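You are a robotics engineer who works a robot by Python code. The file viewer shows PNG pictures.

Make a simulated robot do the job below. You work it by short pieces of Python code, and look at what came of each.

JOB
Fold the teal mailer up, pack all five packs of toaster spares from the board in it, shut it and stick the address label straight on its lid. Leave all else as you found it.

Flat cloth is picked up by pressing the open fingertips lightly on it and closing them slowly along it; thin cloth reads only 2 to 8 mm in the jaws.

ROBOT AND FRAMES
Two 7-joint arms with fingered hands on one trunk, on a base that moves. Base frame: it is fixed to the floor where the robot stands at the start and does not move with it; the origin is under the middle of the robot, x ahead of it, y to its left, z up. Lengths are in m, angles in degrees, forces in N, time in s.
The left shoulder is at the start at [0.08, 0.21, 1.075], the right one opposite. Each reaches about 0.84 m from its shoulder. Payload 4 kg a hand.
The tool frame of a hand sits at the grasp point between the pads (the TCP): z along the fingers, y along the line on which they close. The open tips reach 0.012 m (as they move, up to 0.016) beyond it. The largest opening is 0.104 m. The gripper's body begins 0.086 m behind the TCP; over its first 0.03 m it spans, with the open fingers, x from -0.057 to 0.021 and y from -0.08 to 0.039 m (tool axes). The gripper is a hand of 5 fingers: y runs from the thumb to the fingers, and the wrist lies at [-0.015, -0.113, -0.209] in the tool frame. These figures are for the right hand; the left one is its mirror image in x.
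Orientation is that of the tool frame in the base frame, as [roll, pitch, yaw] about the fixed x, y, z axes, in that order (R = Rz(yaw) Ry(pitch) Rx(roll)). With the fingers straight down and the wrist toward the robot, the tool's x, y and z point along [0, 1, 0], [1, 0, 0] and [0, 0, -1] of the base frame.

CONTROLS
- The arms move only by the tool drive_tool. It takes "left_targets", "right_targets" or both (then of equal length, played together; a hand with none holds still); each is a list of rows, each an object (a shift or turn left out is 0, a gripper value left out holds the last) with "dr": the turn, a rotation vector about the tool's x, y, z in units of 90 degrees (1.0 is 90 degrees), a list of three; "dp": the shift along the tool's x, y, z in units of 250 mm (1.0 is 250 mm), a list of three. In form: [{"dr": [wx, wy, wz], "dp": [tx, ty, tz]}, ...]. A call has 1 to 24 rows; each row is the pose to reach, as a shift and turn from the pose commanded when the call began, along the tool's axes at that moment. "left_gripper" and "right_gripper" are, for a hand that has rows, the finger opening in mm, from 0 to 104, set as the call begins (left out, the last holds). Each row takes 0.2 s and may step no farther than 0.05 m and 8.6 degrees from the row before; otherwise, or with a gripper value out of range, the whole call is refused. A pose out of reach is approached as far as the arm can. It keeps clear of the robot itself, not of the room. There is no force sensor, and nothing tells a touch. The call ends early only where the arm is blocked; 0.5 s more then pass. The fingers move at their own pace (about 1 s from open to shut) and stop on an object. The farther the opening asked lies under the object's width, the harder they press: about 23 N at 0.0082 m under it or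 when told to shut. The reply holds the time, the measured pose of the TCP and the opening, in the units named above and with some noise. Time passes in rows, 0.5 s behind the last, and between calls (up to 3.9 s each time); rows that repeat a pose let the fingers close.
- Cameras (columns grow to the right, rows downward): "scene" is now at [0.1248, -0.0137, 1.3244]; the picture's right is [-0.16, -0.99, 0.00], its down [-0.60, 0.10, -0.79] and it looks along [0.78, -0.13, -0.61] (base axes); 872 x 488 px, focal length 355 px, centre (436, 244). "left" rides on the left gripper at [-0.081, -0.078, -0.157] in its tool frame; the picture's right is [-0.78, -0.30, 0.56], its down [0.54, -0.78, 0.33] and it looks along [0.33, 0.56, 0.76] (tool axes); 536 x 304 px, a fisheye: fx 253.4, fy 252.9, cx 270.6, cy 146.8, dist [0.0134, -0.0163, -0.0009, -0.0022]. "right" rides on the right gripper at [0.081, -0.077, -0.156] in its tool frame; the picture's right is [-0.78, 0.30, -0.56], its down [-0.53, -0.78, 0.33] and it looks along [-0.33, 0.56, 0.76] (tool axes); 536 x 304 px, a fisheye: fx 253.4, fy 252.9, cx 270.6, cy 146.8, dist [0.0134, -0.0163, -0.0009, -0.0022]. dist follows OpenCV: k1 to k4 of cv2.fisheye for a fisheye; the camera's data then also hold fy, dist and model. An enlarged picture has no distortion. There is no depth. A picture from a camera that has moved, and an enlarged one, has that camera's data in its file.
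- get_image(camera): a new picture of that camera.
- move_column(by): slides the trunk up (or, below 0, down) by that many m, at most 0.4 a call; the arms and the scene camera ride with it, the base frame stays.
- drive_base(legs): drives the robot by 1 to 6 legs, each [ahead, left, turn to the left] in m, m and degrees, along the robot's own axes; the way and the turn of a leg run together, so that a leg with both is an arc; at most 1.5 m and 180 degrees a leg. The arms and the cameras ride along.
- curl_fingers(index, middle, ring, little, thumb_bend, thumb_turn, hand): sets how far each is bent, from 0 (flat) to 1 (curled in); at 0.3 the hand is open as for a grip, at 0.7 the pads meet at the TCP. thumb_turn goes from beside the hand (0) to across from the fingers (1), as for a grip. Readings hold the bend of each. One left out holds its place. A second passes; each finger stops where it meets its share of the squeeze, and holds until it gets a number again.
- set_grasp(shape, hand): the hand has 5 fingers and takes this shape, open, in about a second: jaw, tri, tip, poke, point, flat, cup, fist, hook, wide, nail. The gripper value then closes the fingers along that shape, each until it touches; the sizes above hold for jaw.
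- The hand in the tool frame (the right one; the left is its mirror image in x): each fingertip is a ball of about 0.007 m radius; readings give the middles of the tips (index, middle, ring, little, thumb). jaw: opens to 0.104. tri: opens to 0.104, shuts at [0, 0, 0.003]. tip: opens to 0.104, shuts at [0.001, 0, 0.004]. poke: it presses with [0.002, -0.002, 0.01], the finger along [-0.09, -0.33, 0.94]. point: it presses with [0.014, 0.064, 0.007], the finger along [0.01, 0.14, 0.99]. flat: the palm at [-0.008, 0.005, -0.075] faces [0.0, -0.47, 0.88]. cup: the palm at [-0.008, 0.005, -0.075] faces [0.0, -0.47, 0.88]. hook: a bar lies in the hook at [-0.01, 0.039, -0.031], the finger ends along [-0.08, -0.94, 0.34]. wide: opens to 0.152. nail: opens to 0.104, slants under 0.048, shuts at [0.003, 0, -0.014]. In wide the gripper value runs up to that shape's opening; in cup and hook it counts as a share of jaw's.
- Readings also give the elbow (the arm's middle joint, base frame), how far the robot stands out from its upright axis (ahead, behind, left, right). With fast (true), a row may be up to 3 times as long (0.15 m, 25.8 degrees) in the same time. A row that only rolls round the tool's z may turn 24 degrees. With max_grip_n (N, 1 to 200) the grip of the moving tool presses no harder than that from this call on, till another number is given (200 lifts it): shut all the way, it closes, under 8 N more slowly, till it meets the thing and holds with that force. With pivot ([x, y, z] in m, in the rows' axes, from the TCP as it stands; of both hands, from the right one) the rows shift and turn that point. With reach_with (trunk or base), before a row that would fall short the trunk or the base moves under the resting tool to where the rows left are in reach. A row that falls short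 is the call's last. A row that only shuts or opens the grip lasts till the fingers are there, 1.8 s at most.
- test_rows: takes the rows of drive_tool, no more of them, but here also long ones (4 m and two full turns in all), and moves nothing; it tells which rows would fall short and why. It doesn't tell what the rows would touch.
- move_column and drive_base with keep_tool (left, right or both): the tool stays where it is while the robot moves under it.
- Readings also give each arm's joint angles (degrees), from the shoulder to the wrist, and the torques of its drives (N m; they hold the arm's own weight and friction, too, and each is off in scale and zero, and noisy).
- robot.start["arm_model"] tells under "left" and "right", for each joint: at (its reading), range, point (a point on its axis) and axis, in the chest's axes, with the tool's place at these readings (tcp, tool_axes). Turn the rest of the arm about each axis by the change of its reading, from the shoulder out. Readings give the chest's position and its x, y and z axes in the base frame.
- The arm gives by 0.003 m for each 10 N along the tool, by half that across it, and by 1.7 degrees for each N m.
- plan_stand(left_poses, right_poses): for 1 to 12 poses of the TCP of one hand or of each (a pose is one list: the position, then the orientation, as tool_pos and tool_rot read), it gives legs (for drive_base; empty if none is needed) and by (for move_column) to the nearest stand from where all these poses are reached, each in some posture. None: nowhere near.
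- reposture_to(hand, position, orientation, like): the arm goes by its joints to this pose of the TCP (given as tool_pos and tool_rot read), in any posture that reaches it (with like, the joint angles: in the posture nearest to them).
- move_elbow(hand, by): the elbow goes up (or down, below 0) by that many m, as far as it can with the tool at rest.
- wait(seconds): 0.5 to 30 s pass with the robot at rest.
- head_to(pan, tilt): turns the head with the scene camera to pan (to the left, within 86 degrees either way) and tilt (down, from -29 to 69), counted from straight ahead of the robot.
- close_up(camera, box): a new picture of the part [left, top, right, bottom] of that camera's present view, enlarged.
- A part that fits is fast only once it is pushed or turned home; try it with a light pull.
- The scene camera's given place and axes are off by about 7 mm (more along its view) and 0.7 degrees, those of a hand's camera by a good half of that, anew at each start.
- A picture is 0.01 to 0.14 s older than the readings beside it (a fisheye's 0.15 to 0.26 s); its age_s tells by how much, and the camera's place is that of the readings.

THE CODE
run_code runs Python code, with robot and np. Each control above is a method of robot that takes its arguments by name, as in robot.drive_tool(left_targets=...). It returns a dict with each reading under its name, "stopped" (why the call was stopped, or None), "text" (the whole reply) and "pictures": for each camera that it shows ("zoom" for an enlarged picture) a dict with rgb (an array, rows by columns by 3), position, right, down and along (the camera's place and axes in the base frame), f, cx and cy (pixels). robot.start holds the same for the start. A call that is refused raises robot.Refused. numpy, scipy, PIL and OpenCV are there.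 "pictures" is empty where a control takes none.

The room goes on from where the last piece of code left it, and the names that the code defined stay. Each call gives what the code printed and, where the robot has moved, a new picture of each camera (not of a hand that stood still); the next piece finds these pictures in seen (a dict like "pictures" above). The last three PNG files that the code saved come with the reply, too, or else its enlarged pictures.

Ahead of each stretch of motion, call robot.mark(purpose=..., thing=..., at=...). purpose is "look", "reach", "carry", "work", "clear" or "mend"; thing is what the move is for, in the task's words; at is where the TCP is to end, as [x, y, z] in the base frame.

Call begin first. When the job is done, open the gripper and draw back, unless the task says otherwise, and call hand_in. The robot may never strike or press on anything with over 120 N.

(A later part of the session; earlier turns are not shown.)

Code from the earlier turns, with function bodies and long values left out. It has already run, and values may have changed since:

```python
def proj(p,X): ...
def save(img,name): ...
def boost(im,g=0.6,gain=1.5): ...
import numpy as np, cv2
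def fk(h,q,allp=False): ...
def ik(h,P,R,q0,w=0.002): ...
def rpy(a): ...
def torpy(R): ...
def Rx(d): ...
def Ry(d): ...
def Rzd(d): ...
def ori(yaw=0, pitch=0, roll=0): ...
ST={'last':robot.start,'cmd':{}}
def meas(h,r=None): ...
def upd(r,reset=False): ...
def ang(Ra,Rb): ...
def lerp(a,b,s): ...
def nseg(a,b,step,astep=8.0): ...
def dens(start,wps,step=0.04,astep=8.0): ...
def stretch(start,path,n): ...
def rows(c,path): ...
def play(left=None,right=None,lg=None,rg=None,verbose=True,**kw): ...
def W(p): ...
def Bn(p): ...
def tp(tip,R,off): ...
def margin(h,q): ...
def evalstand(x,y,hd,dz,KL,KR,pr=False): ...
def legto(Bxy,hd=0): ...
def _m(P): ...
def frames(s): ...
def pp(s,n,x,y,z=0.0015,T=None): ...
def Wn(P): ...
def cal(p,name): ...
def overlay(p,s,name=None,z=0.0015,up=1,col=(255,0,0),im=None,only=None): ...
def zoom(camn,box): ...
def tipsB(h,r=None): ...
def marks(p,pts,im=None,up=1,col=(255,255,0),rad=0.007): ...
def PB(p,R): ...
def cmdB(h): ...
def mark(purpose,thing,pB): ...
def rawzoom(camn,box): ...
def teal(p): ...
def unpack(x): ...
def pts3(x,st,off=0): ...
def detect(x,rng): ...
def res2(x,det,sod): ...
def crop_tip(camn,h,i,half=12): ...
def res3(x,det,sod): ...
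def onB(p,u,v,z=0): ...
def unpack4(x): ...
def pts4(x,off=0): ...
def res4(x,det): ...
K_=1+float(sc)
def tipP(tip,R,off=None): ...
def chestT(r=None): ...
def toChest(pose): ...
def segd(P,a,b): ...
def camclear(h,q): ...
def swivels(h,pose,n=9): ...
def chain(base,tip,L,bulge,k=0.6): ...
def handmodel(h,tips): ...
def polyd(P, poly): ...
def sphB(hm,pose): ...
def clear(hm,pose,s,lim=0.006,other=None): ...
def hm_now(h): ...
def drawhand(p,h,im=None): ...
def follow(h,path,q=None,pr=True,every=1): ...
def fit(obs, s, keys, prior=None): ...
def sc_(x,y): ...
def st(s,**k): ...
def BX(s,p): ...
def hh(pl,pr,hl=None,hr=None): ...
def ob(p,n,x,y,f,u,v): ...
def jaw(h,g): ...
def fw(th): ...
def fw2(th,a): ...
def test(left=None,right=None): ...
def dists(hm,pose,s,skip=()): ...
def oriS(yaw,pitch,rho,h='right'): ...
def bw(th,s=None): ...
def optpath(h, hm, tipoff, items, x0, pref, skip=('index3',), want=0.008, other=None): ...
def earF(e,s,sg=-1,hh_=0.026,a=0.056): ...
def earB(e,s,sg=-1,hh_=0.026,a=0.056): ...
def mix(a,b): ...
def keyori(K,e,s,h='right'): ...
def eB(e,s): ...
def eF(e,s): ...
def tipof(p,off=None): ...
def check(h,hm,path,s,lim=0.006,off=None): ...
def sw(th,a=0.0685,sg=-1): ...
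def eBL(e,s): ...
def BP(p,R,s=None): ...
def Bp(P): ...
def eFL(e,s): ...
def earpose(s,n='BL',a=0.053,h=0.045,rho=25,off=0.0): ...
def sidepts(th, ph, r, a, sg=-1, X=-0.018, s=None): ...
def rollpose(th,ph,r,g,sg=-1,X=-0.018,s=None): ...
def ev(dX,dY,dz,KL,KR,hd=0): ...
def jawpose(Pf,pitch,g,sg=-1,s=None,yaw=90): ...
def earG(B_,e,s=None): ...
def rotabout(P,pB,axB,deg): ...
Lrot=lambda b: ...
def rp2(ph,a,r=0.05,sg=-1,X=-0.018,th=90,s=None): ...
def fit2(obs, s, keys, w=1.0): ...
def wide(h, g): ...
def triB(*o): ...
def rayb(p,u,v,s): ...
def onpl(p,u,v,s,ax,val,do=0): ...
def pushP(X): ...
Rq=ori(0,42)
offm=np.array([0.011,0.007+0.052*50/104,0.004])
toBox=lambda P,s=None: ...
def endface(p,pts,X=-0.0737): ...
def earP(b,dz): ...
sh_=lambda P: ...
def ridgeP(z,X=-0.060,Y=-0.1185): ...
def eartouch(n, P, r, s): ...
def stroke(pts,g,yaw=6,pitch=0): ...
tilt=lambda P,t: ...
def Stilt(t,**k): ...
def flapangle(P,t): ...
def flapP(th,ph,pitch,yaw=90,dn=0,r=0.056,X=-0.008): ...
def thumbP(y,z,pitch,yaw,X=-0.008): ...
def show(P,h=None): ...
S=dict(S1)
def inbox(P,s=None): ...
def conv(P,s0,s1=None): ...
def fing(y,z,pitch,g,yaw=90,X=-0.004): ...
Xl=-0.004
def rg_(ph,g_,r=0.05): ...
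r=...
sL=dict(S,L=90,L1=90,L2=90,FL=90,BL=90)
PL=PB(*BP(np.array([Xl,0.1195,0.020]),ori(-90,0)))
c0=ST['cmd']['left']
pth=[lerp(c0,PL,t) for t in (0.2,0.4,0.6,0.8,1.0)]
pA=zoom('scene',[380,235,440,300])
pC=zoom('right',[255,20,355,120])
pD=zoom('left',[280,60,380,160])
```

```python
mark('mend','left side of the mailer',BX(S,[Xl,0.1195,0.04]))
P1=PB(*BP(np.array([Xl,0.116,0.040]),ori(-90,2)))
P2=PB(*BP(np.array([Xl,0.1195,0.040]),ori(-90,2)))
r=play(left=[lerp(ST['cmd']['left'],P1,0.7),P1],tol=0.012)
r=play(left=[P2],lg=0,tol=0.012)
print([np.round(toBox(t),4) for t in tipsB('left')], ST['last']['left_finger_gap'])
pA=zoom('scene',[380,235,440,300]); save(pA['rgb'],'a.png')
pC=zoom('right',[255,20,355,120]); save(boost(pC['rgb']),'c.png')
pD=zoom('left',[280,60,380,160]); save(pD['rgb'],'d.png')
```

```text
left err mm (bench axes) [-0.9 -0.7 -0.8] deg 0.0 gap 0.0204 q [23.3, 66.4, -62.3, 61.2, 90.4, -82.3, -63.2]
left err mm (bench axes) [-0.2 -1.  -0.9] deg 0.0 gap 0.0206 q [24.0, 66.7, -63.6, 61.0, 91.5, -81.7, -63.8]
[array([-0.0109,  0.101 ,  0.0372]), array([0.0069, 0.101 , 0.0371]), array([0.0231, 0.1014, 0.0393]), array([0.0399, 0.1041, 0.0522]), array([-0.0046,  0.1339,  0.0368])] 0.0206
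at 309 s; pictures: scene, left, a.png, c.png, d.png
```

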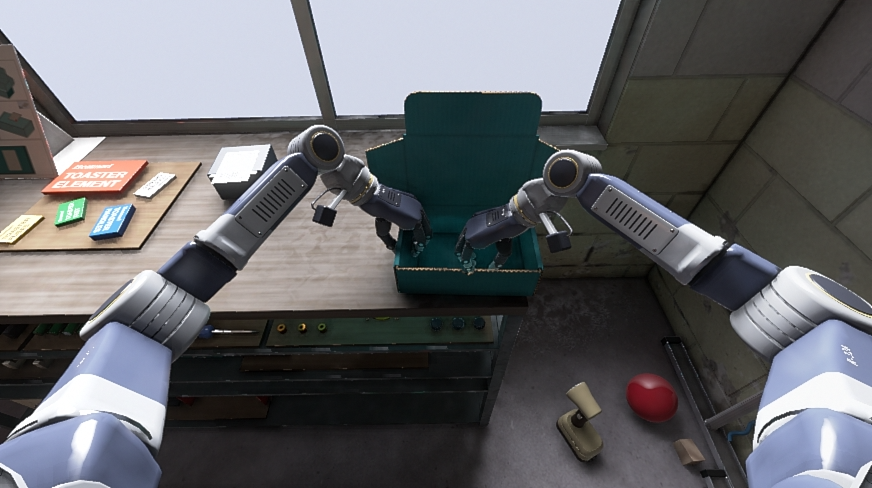

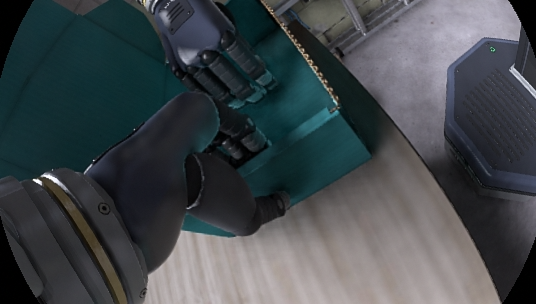

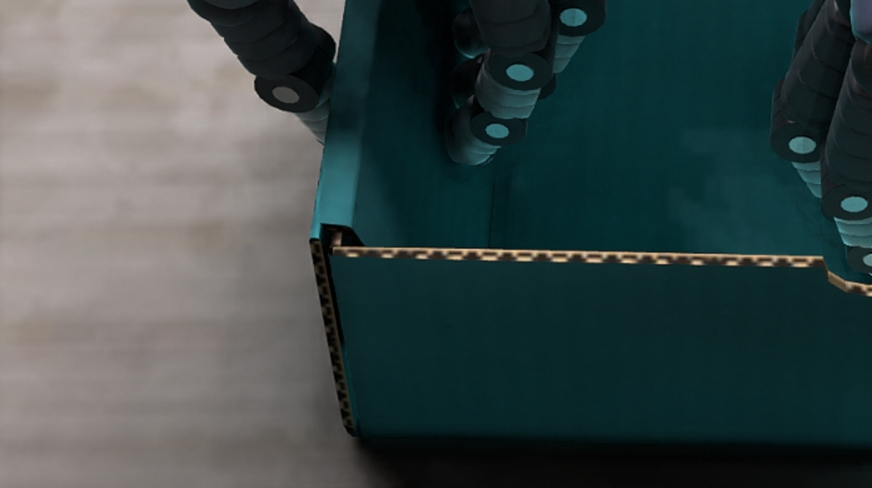

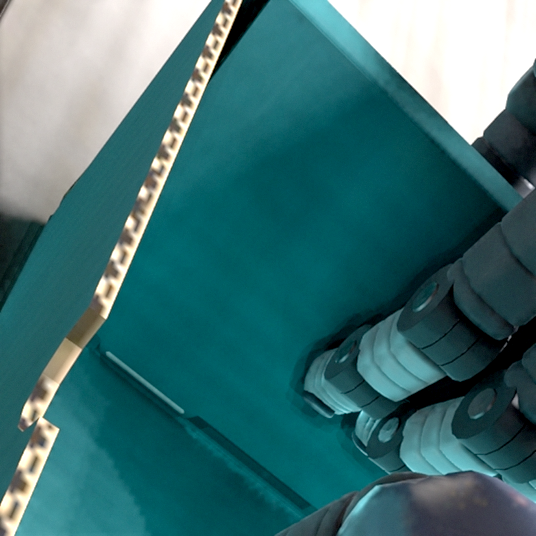

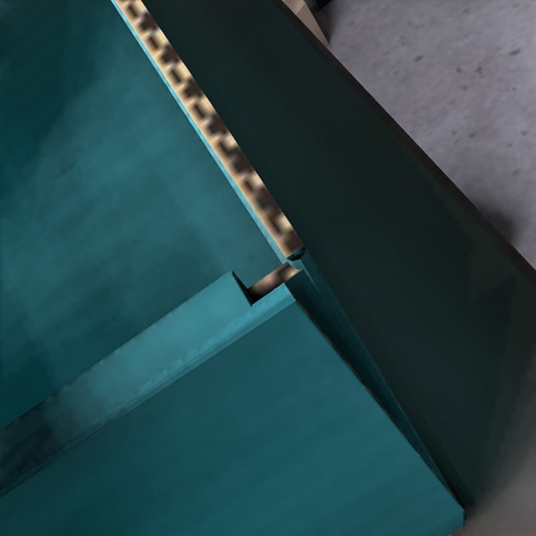

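```python
sL=dict(S,L=89,L1=70,L2=95,FL=90,BL=90)
pE=zoom('scene',[490,230,560,305])
ims=[overlay(pA,sL,only=['L','L1','L2','F']),overlay(pC,sL,only=['L','L1','L2','F'],im=boost(pC['rgb'])),overlay(pD,sL,only=['L','L1','L2','F'])]
save(ims[0],'a.png'); save(np.hstack(ims[1:]),'c.png'); save(overlay(pE,sL,only=['R','F']),'e.png')
```

```text
at 309 s; pictures: a.png, c.png, e.png
```

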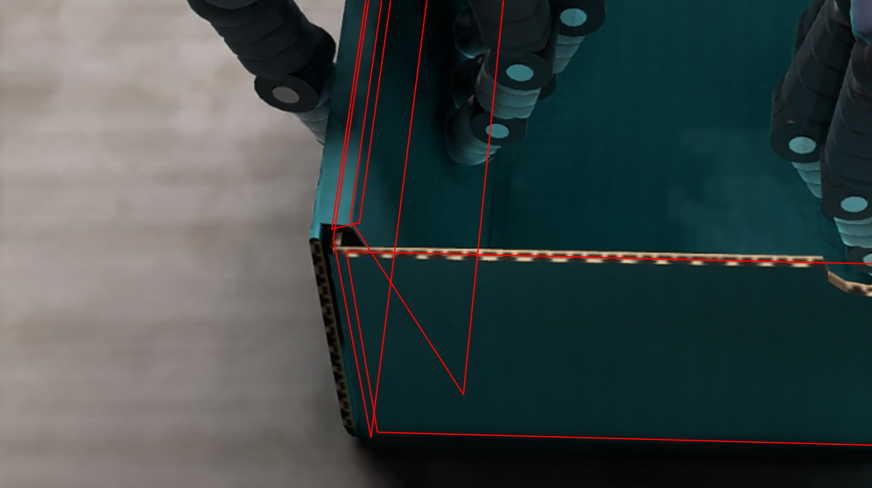

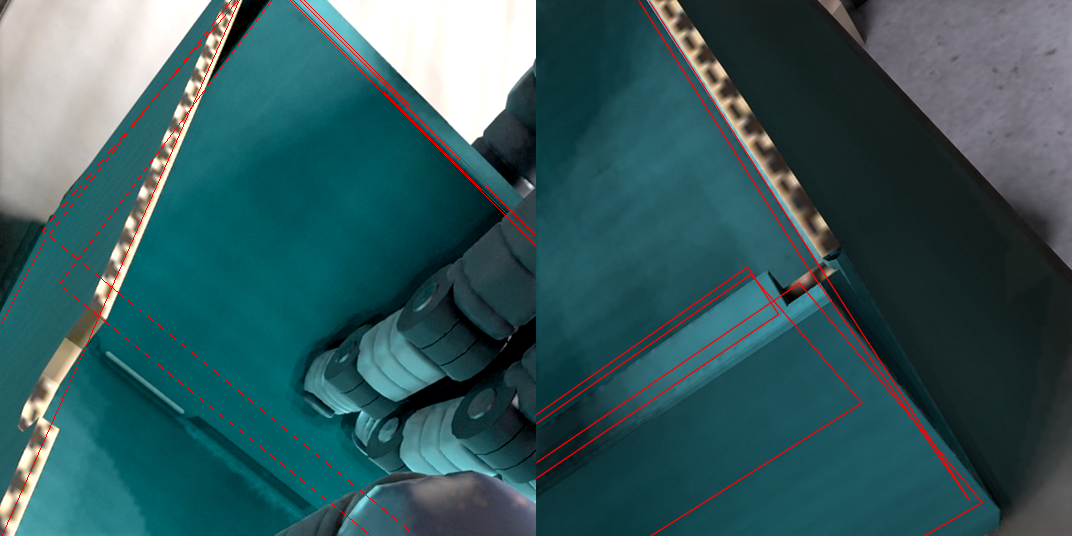

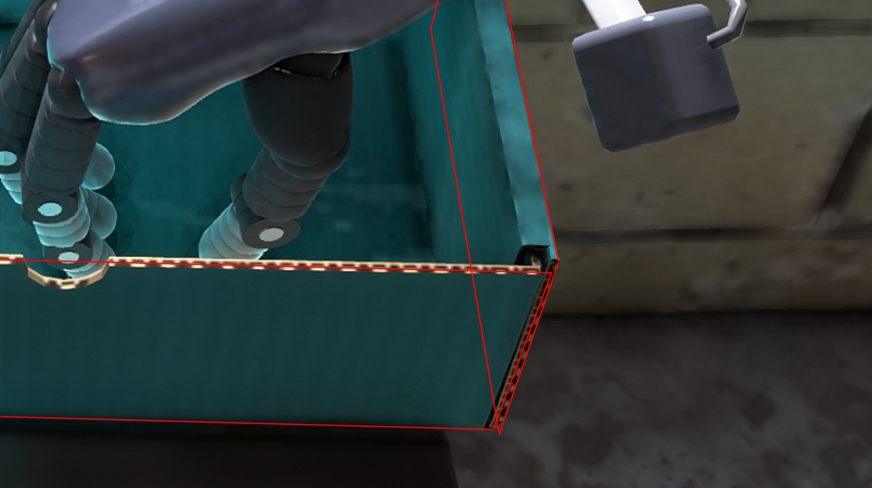

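```python
S['y']+=0.0030; S['x']+=0.0005
sL=dict(S,L=89.5,L1=78,L2=84,FL=90,BL=90)
for z in (0.017,0.019):
  for pit in (0,4,8):
    P=PB(*BP(np.array([Xl,0.1095,z]),ori(-90,pit)))
    print(z,pit,clear(jaw('left',30),P,sL,0.005,other=(hm_now('right'),meas('right'))))
print([np.round(toBox(t),4) for t in tipsB('left')])
```

```text
0.017 0 base:middle3:3 FL:thumb3:2 L:thumb3:-1 L2:middle3:-3
0.017 4 base:middle3:4 FL:thumb3:2 L:thumb3:-1 L2:middle3:-2 bench:thumb3:4
0.017 8 base:thumb3:3 FL:thumb3:2 L:thumb3:-1 L1:palm:3 L2:middle3:-1 bench:thumb3:3
0.019 0 base:middle3:5 FL:thumb3:3 L:thumb3:-1 L2:middle3:-2
0.019 4 FL:thumb3:2 L:thumb3:-1 L2:middle3:-1
0.019 8 base:thumb3:5 FL:thumb3:2 L:thumb3:-1 L2:middle3:-1 bench:thumb3:5
[array([-0.0113,  0.098 ,  0.0372]), array([0.0065, 0.0979, 0.0371]), array([0.0227, 0.0984, 0.0393]), array([0.0395, 0.1011, 0.0522]), array([-0.0049,  0.1309,  0.0368])]
at 309 s; pictures: none, as the robot has not moved
```

```python
mark('work','left side of the mailer, tabs to their slots',BX(S,[Xl,0.1195,0.018]))
P1=PB(*BP(np.array([Xl,0.1105,0.037]),ori(-90,2)))
P2=PB(*BP(np.array([Xl,0.1085,0.0175]),ori(-90,2)))
r=play(left=[P1,P1,lerp(P1,P2,0.5),P2],lg=34,tol=0.008)
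print([np.round(toBox(t),4) for t in tipsB('left')])
P3=PB(*BP(np.array([Xl,0.1195,0.0185]),ori(-90,2)))
r=play(left=[lerp(P2,P3,t) for t in (0.1,0.3,0.5,0.7,0.85,1)],lg=0,tol=0.009)
print([np.round(toBox(t),4) for t in tipsB('left')], ST['last']['left_finger_gap'])
pA=zoom('scene',[380,235,440,300]); save(pA['rgb'],'a.png')
pC=zoom('right',[255,20,355,120]); save(boost(pC['rgb']),'c.png')
pD=zoom('left',[270,40,390,160]); save(pD['rgb'],'d.png')
```

```text
left err mm (bench axes) [-0.7 -0.3 -0.2] deg 0.1 gap 0.0343 q [22.8, 64.7, -64.1, 59.6, 89.9, -79.7, -65.1]
[array([-0.0105,  0.0839,  0.0143]), array([0.0056, 0.0839, 0.0145]), array([0.0233, 0.0821, 0.0179]), array([0.038 , 0.0817, 0.0305]), array([-0.004 ,  0.1331,  0.014 ])]
left err mm (bench axes) [-1.1  1.8 -2.4] deg 0.1 gap 0.0137 q [24.1, 64.6, -63.7, 59.4, 90.1, -80.9, -66.3]
[array([-0.0109,  0.1092,  0.0134]), array([0.0059, 0.1092, 0.014 ]), array([0.0216, 0.1078, 0.0175]), array([0.0371, 0.1084, 0.029 ]), array([-0.0073,  0.1285,  0.0146])] 0.0137
at 312 s; pictures: scene, right, left, a.png, c.png, d.png
```

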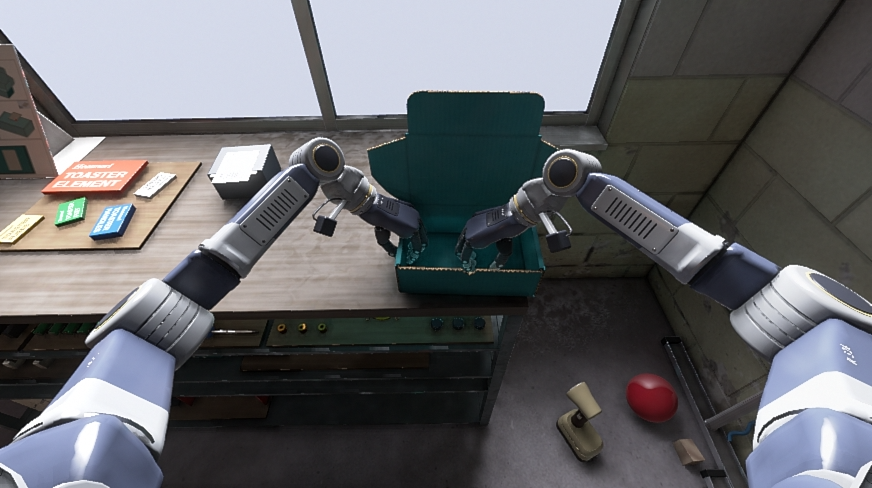

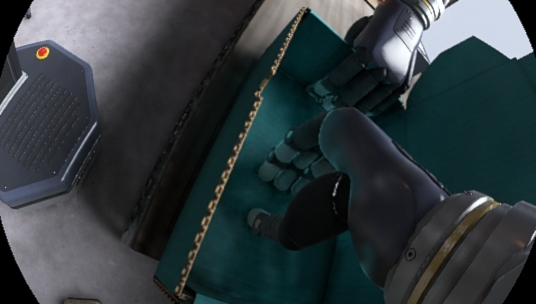

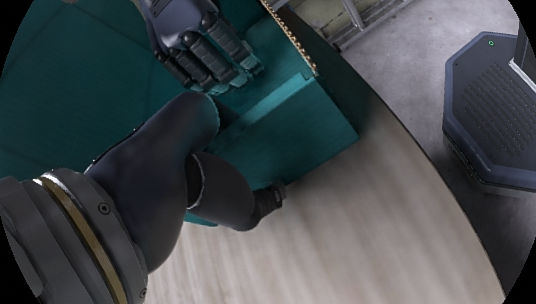

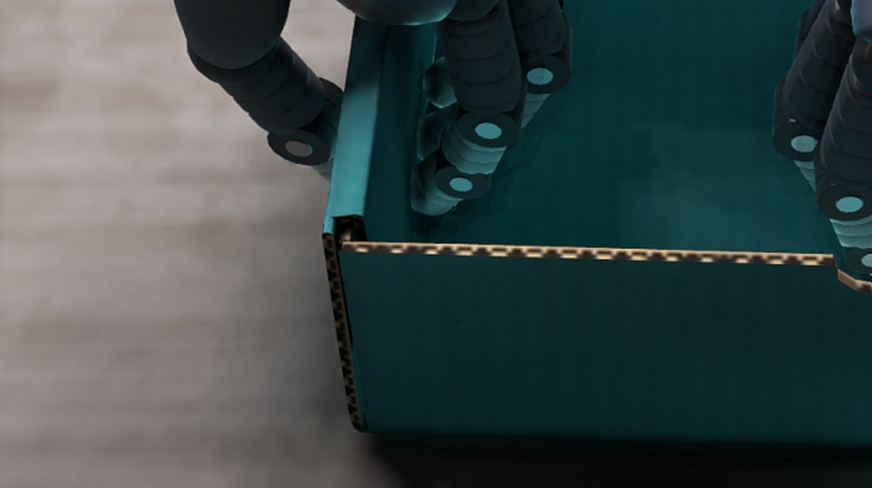

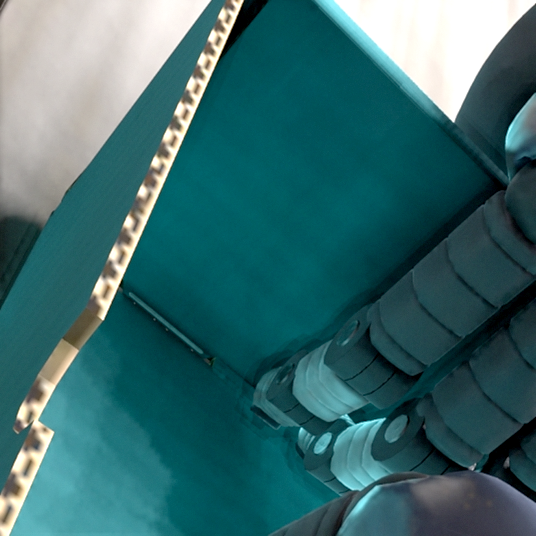

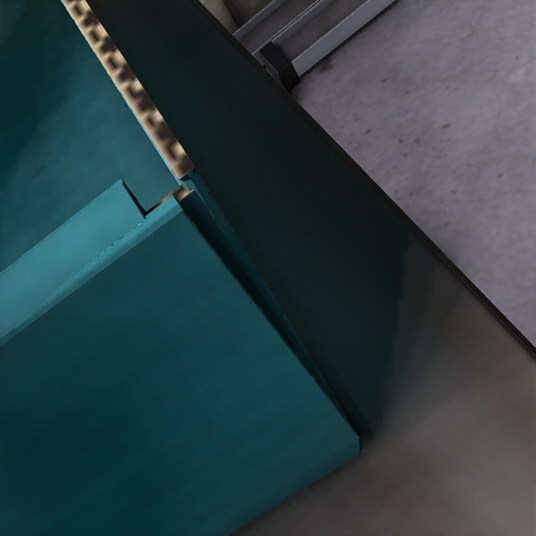

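```python
pC=zoom('right',[268,62,304,98]); save(boost(pC['rgb']),'c.png')
pA=zoom('scene',[385,255,415,280]); pE=zoom('scene',[528,258,558,283]); save(np.vstack([boost(pA['rgb']),boost(pE['rgb'])]),'a.png')
pD=zoom('left',[285,55,335,105]); save(boost(pD['rgb']),'d.png')
```

```text
at 312 s; pictures: c.png, a.png, d.png
```

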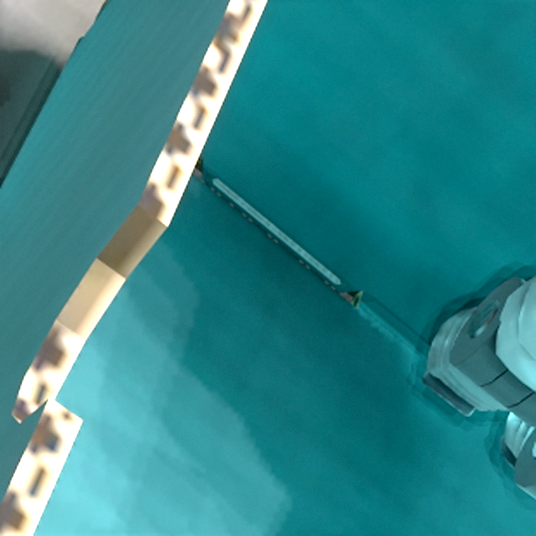

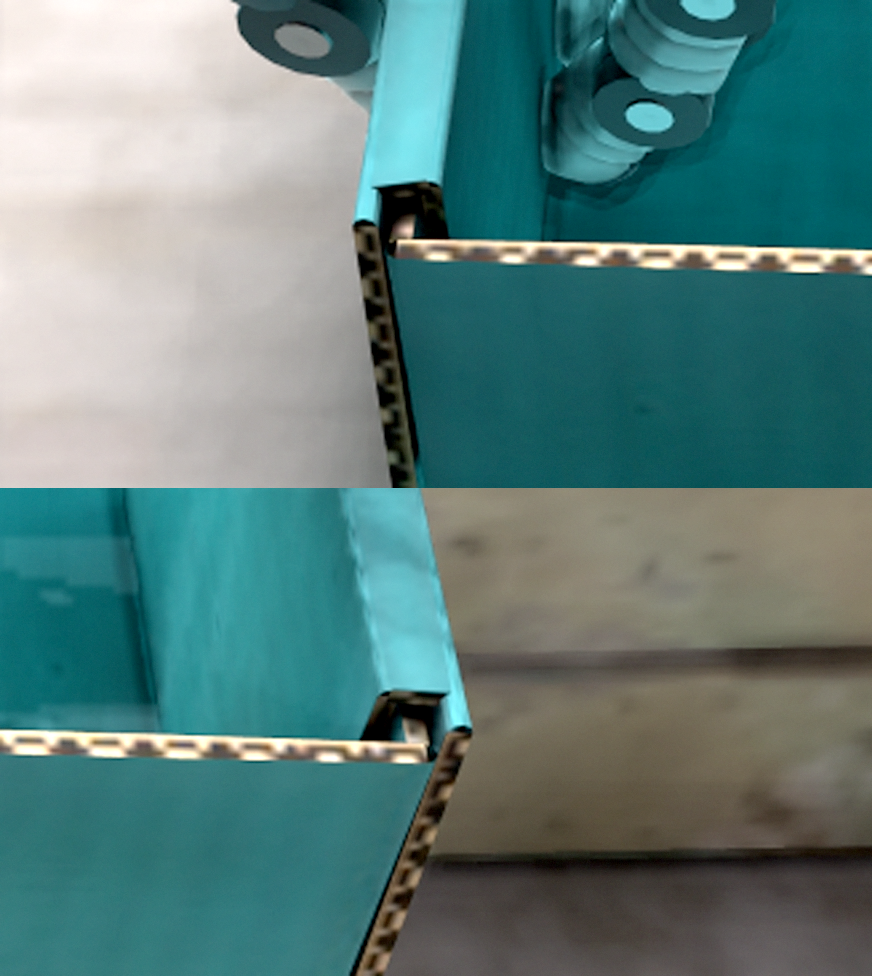

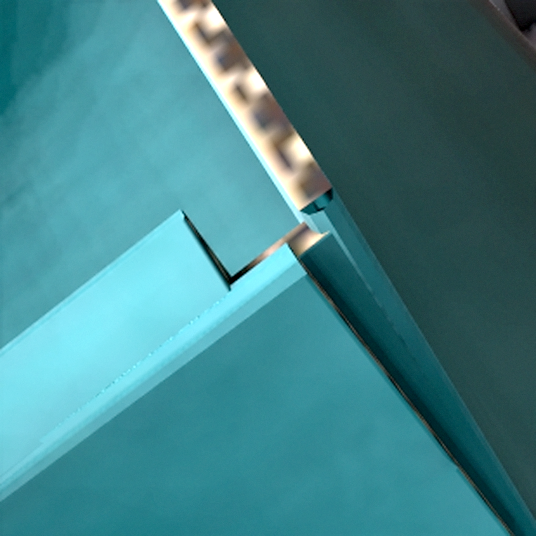

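```python
print(np.round(Rq,2),offm)
offr=offm*np.array([-1,1,1])
def ridgeR(z,X=-0.058,Y=0.1185): return PB(*BP(np.array([X,Y,z])-Rq@offr,Rq))
sL=dict(S,L=90,L1=80,L2=100,FL=90,BL=90)
w1=PB(*BP(np.array([-0.02,-0.035,0.06]),ori(85,3)))
w2=PB(*BP(np.array([-0.035,-0.02,0.112]),ori(62,14)))
w3=PB(*BP(np.array([-0.085,0.04,0.125]),ori(25,32)))
pr=dens(ST['cmd']['right'],[w1,w2,w3,ridgeR(0.115,X=-0.066),(*ridgeR(0.094),0.025)])
check('right',jaw('right',50),pr+[ridgeR(0.089)],sL,0.008,off=False); print(len(pr)); follow('right',pr,every=3); test(right=pr)
```

```text
[[ 0.    0.74  0.67]
 [ 1.    0.    0.  ]
 [ 0.    0.67 -0.74]] [0.011 0.032 0.004]
right 16 [-0.113 -0.022  0.076] L:middle3:6 L1:middle3:4 L2:middle3:4
right 17 [-0.113 -0.022  0.071] FL:middle3:6 L:middle3:1 L1:middle3:-1 L2:middle3:-1
17
0 [ 36.  71. -79.  73.  99. -70. -54.] e0 cam0.103 elbow [-0.29 -0.49  0.21]
3 [ 43.  70. -76.  86.  94. -64. -36.] e0 cam0.113 elbow [-0.32 -0.52  0.21]
6 [ 49.  65. -76. 104.  73. -54.  -6.] e0 cam0.116 elbow [-0.35 -0.53  0.18]
9 [ 47.  48. -78. 120.  29. -61.  25.] e0 cam0.116 elbow [-0.37 -0.48  0.11]
12 [ 27.  31. -79. 122. -18. -74.  46.] e0 cam0.116 elbow [-0.38 -0.4   0.05]
15 [-15.  28. -60. 100. -52. -90.  66.] e0 cam0.116 elbow [-0.37 -0.29  0.04]
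16 [-16.  24. -55.  97. -55. -84.  68.] e0 cam0.116 elbow [-0.39 -0.29  0.03]
every row is in reach
right fingertips at the last pose, as now bent (base frame): [[0.623, -0.061, 0.847], [0.63, -0.077, 0.846], [0.635, -0.094, 0.849], [0.637, -0.11, 0.86], [0.598, -0.081, 0.82]]
at 312 s; pictures: scene
```

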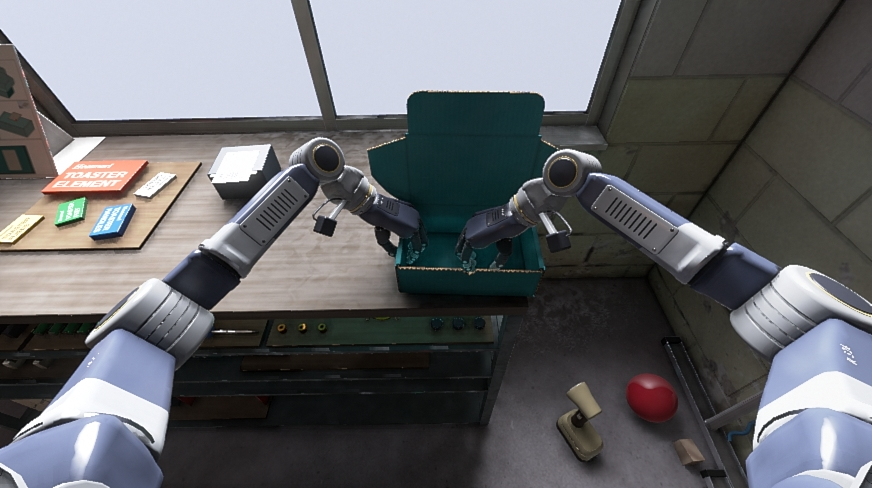

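```python
mark('reach','left ridge of the mailer',Bn(pr[-1][0]))
r=play(right=pr,rg=50,tol=0.009)
print([np.round(toBox(t),4) for t in tipsB('right')]);print([np.round(toBox(t),4) for t in tipsB('left')])
pA=zoom('scene',[370,225,440,300]); save(marks(pA,tipsB('right'),overlay(pA,sL,only=['L1','F'])),'a.png')
pC=zoom('right',[230,90,370,230]); save(marks(pC,tipsB('right'),overlay(pC,sL,only=['L1','F'],im=boost(pC['rgb']))),'c.png')
pD=zoom('left',[260,30,360,130]); save(marks(pD,tipsB('right'),overlay(pD,sL,only=['L1','F'],im=boost(pD['rgb']))),'d.png')
```

```text
right err mm (bench axes) [ 0.5 -1.5  0.9] deg 0.2 gap 0.051 q [-4.4, 39.3, -80.0, 98.5, -40.9, -96.9, 78.3]
[array([-0.0572,  0.1341,  0.0947]), array([-0.0573,  0.1175,  0.095 ]), array([-0.0593,  0.1001,  0.0989]), array([-0.0663,  0.0847,  0.1087]), array([-0.1065,  0.1282,  0.0527])]
[array([-0.0081,  0.1083,  0.0145]), array([0.0092, 0.1102, 0.0146]), array([0.0236, 0.1105, 0.0188]), array([0.0397, 0.1123, 0.0295]), array([-0.0035,  0.1277,  0.0161])]
at 316 s; pictures: scene, right, left, a.png, c.png, d.png
```

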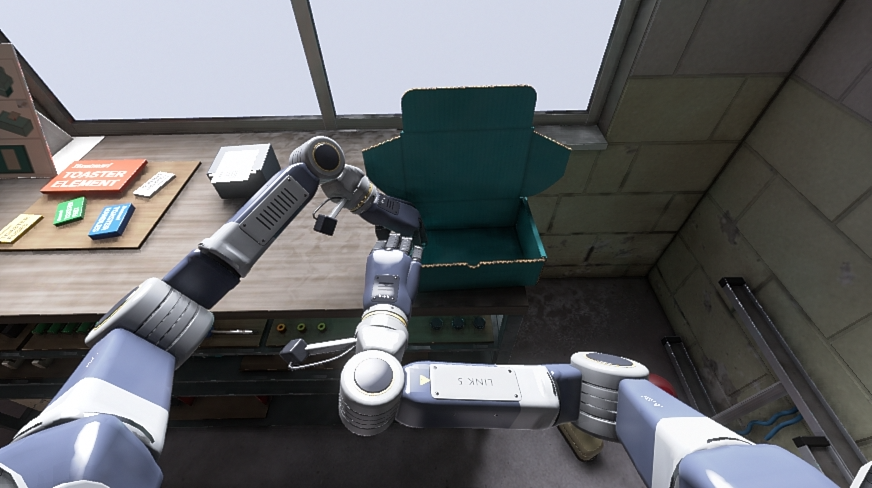

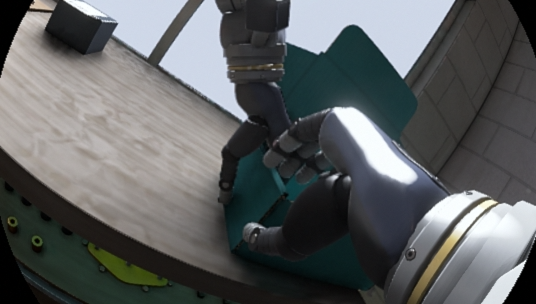

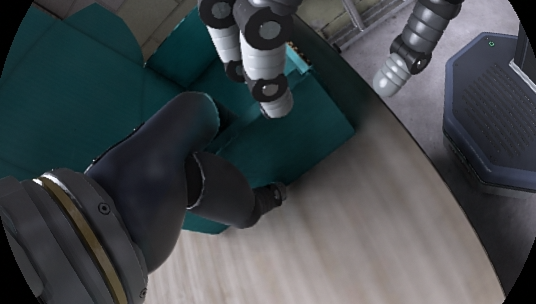

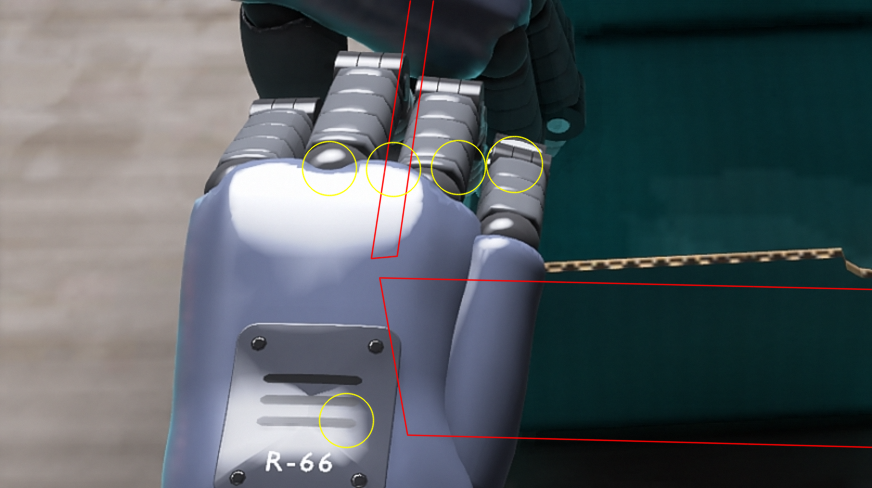

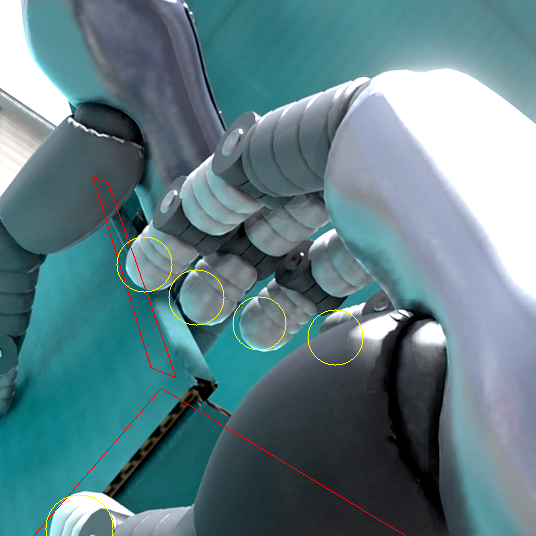

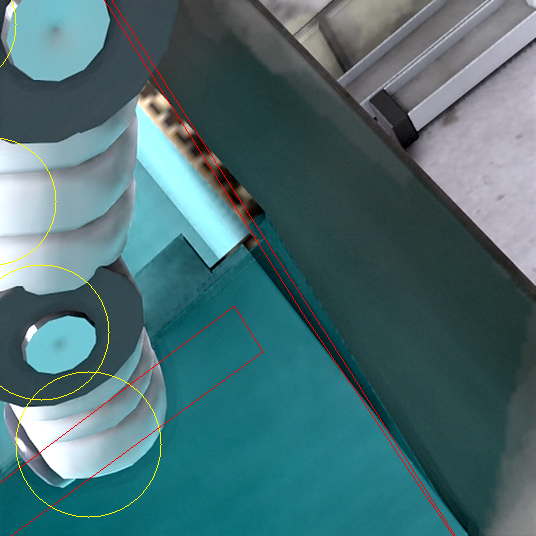

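```python
pE=zoom('scene',[420,185,570,305]); save(boost(pE['rgb']),'a.png')
pF=zoom('scene',[350,75,590,210]); save(pF['rgb'],'b.png')
pC=zoom('right',[205,130,345,270]); pD=zoom('left',[270,40,380,150]); save(np.hstack([boost(pC['rgb']),boost(pD['rgb'])]),'c.png')
```

```text
at 316 s; pictures: a.png, b.png, c.png
```

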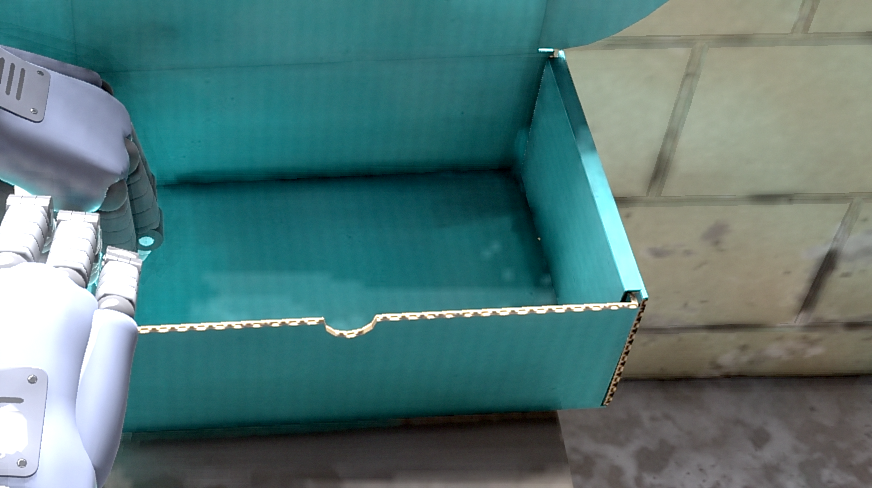

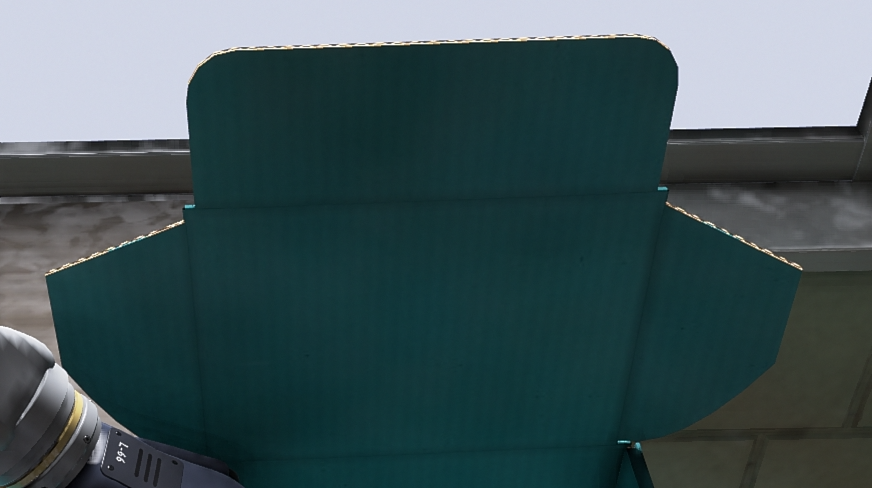

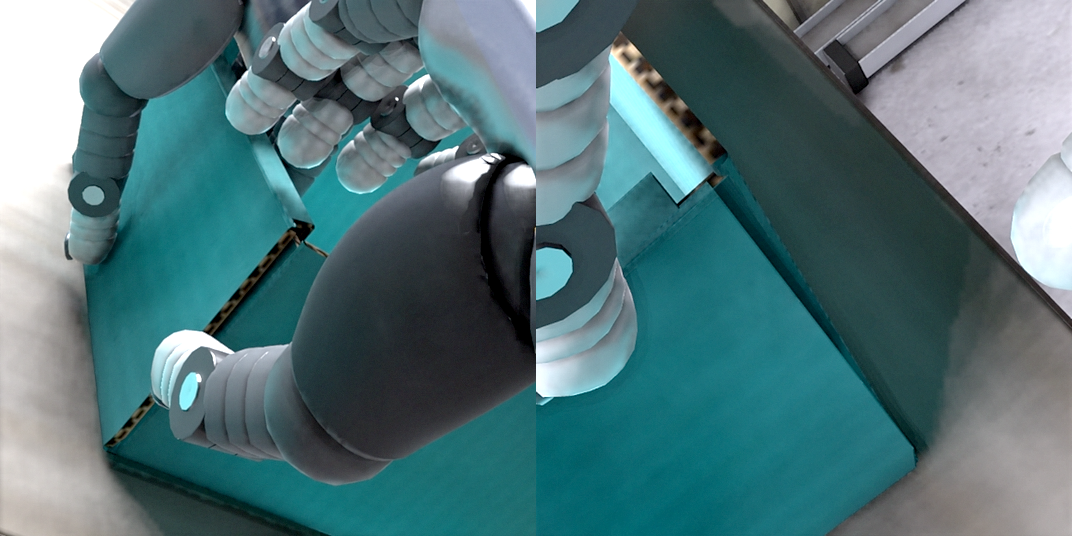

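```python
obs=[ob(pE,'R',-0.0785,-0.204,-1,648,298),ob(pE,'R',-0.0785,-0.1245,-1,608,405),ob(pE,'F',-0.1555,-0.1215,0,637,305),ob(pE,'R',0.0785,-0.204,-1,564,51),
ob(pF,'lid',0.308,0.113,1,185,207),ob(pF,'lid',0.308,-0.113,1,667,189),ob(pF,'WL',0.277,0.183,1,46,275),ob(pF,'WR',0.277,-0.183,1,801,270),
ob(pC,'L',-0.0785,0.1245,-1,105,445),ob(pC,'L',-0.0785,0.204,-1,291,228),
ob(pD,'L',-0.0785,0.1245,-1,917-536,467),ob(pD,'L',-0.0785,0.204,-1,712-536,189)]
S1=fit2(obs,dict(sL,yaw=3),['x','y','yaw','rx','F','B','lid','L','WL','WR'],w=1.5)
print([np.round(toBox(t,S1),4) for t in tipsB('right')]);print([np.round(toBox(t,S1),4) for t in tipsB('left')])
save(np.hstack([overlay(pC,S1,im=boost(pC['rgb']),only=['L','L1','F'],z=-0.0015),overlay(pD,S1,im=boost(pD['rgb']),only=['L','L1','F'],z=-0.0015)]),'c.png')
```

```text
{'x': -0.0226, 'y': -0.1585, 'yaw': 2.5902, 'rx': 0.4415, 'F': 88.3336, 'B': 87.1559, 'lid': 0.7398, 'L': 90.52, 'WL': 2.4096, 'WR': 20.7132} res mm [-0.1 -0.6  0.4  0.5  0.1 -0.  -0.2  0.2  0.6  0.1 -0.4  0.1 -0.1 -0.   0.1  0.  -0.6  0.3  0.3 -0.3  0.4 -0.5 -0.5  0.7] off [-0.6 -0.2 -0.8 -1.   1.  -0.   0.3 -0.9]
[array([-0.0563,  0.1423,  0.0947]), array([-0.058 ,  0.1258,  0.095 ]), array([-0.0618,  0.1086,  0.0989]), array([-0.0702,  0.094 ,  0.1087]), array([-0.106 ,  0.1412,  0.0527])]
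[array([-0.0101,  0.1118,  0.0145]), array([0.0073, 0.1119, 0.0146]), array([0.0217, 0.1109, 0.0188]), array([0.038 , 0.111 , 0.0295]), array([-0.0035,  0.1306,  0.0161])]
at 316 s; pictures: c.png
```

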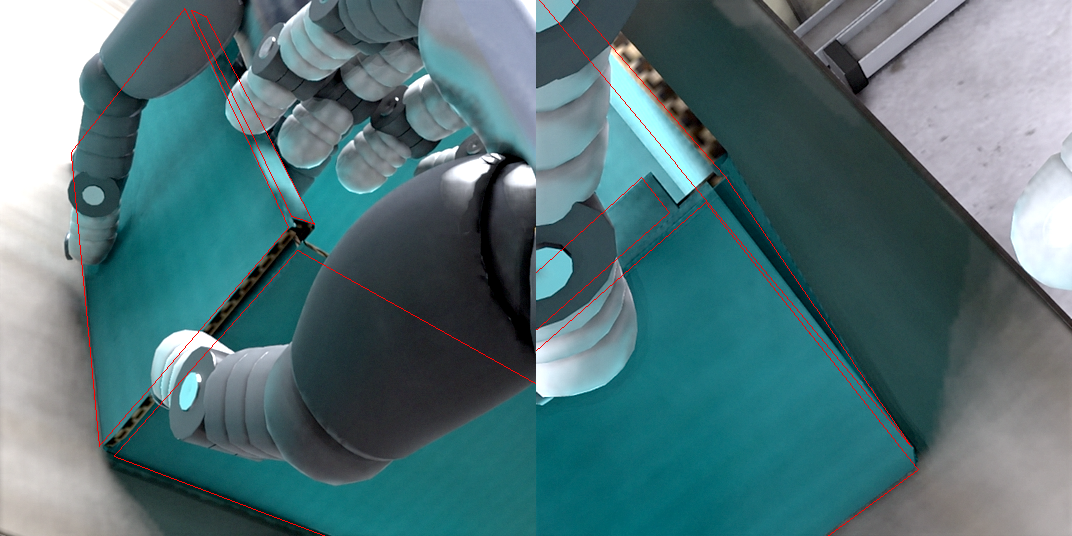

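```python
So=dict(S); S=dict(S1); S['rx']=0
Rq2=Rzd(-3)@Rq
def ridgeR(z,X=-0.058,Y=0.118): return PB(*BP(np.array([X,Y,z])-Rq2@offr,Rq2))
mark('work','left ridge of the mailer, pressed home',Bn(ridgeR(0.088)[0]))
r=play(right=[ridgeR(0.093),ridgeR(0.086)],tol=0.012)
print([np.round(toBox(t),4) for t in tipsB('right')])
r=play(left=[ST['cmd']['left']],lg=0,max_grip_n=4,tol=0.012)
r=play(right=[ridgeR(0.080),ridgeR(0.074)],tol=0.025,max_grip_n=200)
print([np.round(toBox(t),4) for t in tipsB('right')]);print([np.round(toBox(t),4) for t in tipsB('left')])
pC=zoom('right',[245,150,325,230]); pD=zoom('left',[280,50,340,110]); save(np.hstack([boost(pC['rgb']),boost(pD['rgb'])]),'c.png')
```

```text
right err mm (bench axes) [ 0.5 -2.   2.8] deg 0.3 gap 0.051 q [2.1, 37.1, -83.9, 101.2, -41.8, -92.3, 77.6]
[array([-0.0564,  0.133 ,  0.0887]), array([-0.0571,  0.1157,  0.0889]), array([-0.0604,  0.0992,  0.0929]), array([-0.0682,  0.0841,  0.1026]), array([-0.1059,  0.1297,  0.0465])]
left err mm (bench axes) [ 0.5  0.6 -2.3] deg 0.2 gap 0.0067 q [24.0, 64.8, -63.6, 59.8, 90.1, -81.0, -65.8]
right err mm (bench axes) [-2.2 -1.6  9.6] deg 1.4 gap 0.0525 q [2.7, 36.1, -85.2, 100.3, -44.0, -91.5, 79.1]
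[array([-0.0595,  0.1335,  0.084 ]), array([-0.0575,  0.1164,  0.0876]), array([-0.0636,  0.0997,  0.0881]), array([-0.0716,  0.0847,  0.0977]), array([-0.1084,  0.1301,  0.0407])]
[array([-0.0127,  0.1115,  0.0148]), array([0.005 , 0.1108, 0.0141]), array([0.0207, 0.1088, 0.0181]), array([0.0371, 0.1089, 0.0293]), array([-0.0038,  0.1322,  0.0142])]
at 320 s; pictures: scene, right, c.png
```

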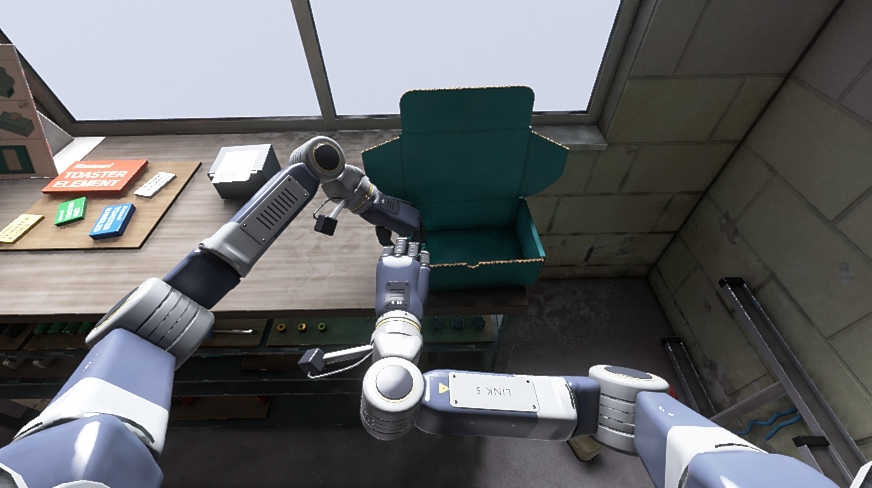

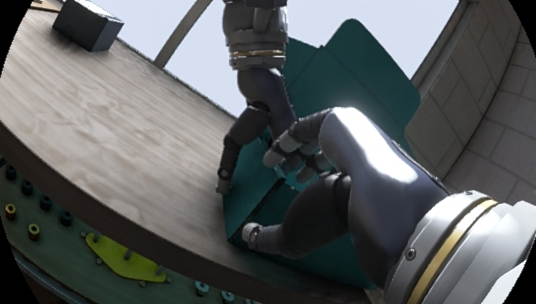

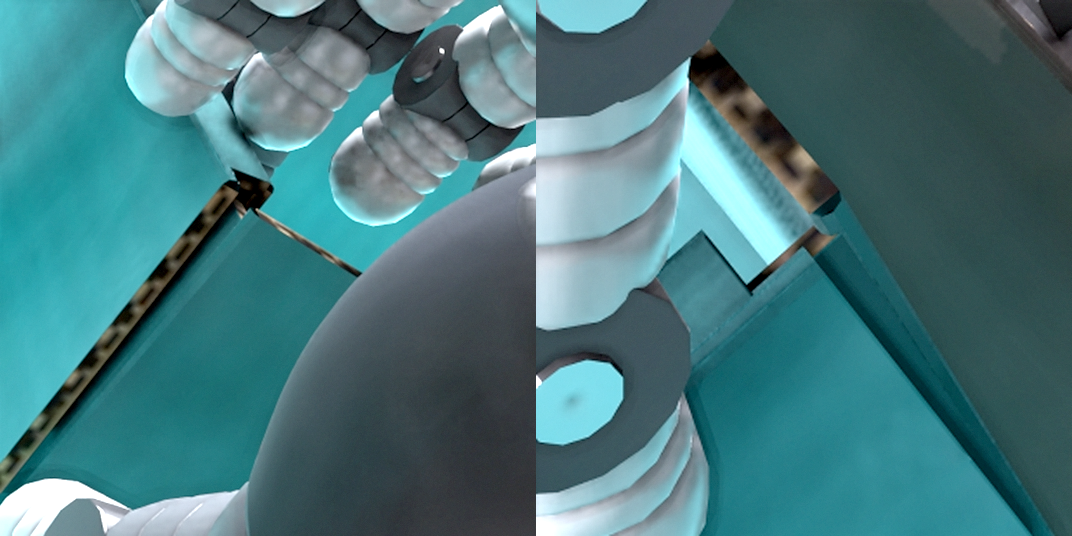

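```python
def edir(p,s,n,a,b):
    uv=proj(p,Wn(np.array([pp(s,n,*a),pp(s,n,*b)]))); d=uv[1]-uv[0]; return np.round(np.degrees(np.arctan2(d[1],d[0])),1),np.round(np.linalg.norm(d),1)
for L1 in (65,75,80,85,90,95):
    s_=dict(S,L=90,L1=L1,L2=180-L1)
    print(L1,edir(pD,s_,'L1',(-0.0745*K_,0.204*K_,-0.0015),(-0.0745*K_,0.211*K_,-0.0015)),edir(pC,s_,'L1',(-0.0745*K_,0.204*K_,-0.0015),(-0.0745*K_,0.211*K_,-0.0015)))
print('seen left',np.degrees(np.arctan2(231-292,703-752)),np.hypot(61,49))
pC2=zoom('right',[272,170,294,192]); save(boost(pC2['rgb']),'c.png')
pA=zoom('scene',[415,215,445,275]); save(boost(pA['rgb']),'a.png')
```

```text
65 (np.float64(-128.6), np.float64(99.0)) (np.float64(6.4), np.float64(49.7))
75 (np.float64(-128.2), np.float64(89.9)) (np.float64(16.2), np.float64(48.4))
80 (np.float64(-127.9), np.float64(84.4)) (np.float64(21.3), np.float64(47.7))
85 (np.float64(-127.5), np.float64(78.3)) (np.float64(26.6), np.float64(47.0))
90 (np.float64(-127.2), np.float64(71.7)) (np.float64(31.9), np.float64(46.4))
95 (np.float64(-126.7), np.float64(64.6)) (np.float64(37.4), np.float64(45.9))
seen left -128.77417093557423 78.24321056807422
at 320 s; pictures: c.png, a.png
```

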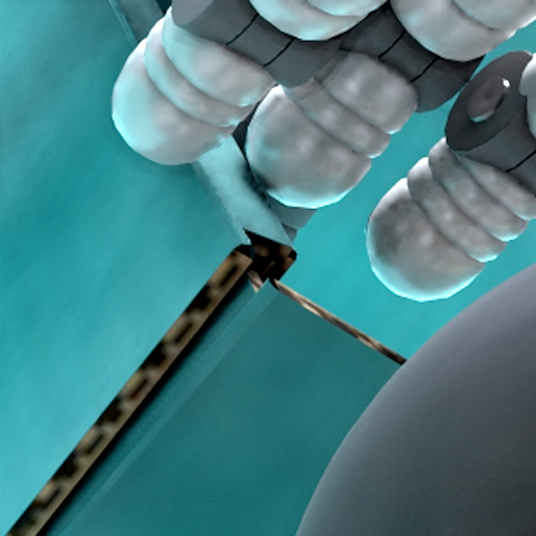

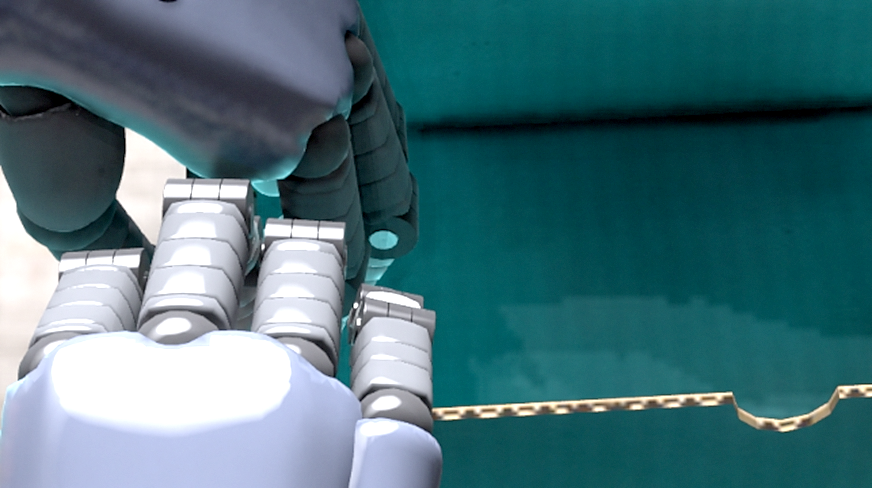

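```python
r=play(right=[ridgeR(0.066,Y=0.119)],tol=0.03)
print([np.round(toBox(t),4) for t in tipsB('right')])
pC2=zoom('right',[272,170,294,192]); pD=zoom('left',[280,50,340,110]); save(np.hstack([boost(pC2['rgb']),boost(pD['rgb'])]),'c.png')
for L1 in (75,80,85,90,95):
    s_=dict(S,L=90,L1=L1,L2=180-L1)
    print(L1,edir(pD,s_,'L1',(-0.0745*K_,0.204*K_,-0.0015),(-0.0745*K_,0.211*K_,-0.0015)),edir(pC2,s_,'L1',(-0.0745*K_,0.204*K_,-0.0015),(-0.0745*K_,0.211*K_,-0.0015)))
```

```text
right err mm (bench axes) [-4.4 -3.  13.1] deg 2.5 gap 0.0534 q [3.2, 35.4, -86.2, 99.5, -45.8, -91.0, 80.4]
[array([-0.0622,  0.1331,  0.08  ]), array([-0.0585,  0.1155,  0.0839]), array([-0.0663,  0.0993,  0.084 ]), array([-0.0745,  0.0843,  0.0933]), array([-0.1102,  0.1297,  0.0358])]
75 (np.float64(-128.0), np.float64(89.9)) (np.float64(16.3), np.float64(59.3))
80 (np.float64(-127.7), np.float64(84.4)) (np.float64(21.5), np.float64(58.5))
85 (np.float64(-127.3), np.float64(78.3)) (np.float64(26.9), np.float64(57.8))
90 (np.float64(-126.9), np.float64(71.7)) (np.float64(32.3), np.float64(57.1))
95 (np.float64(-126.4), np.float64(64.6)) (np.float64(37.9), np.float64(56.5))
at 320 s; pictures: scene, right, c.png
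```

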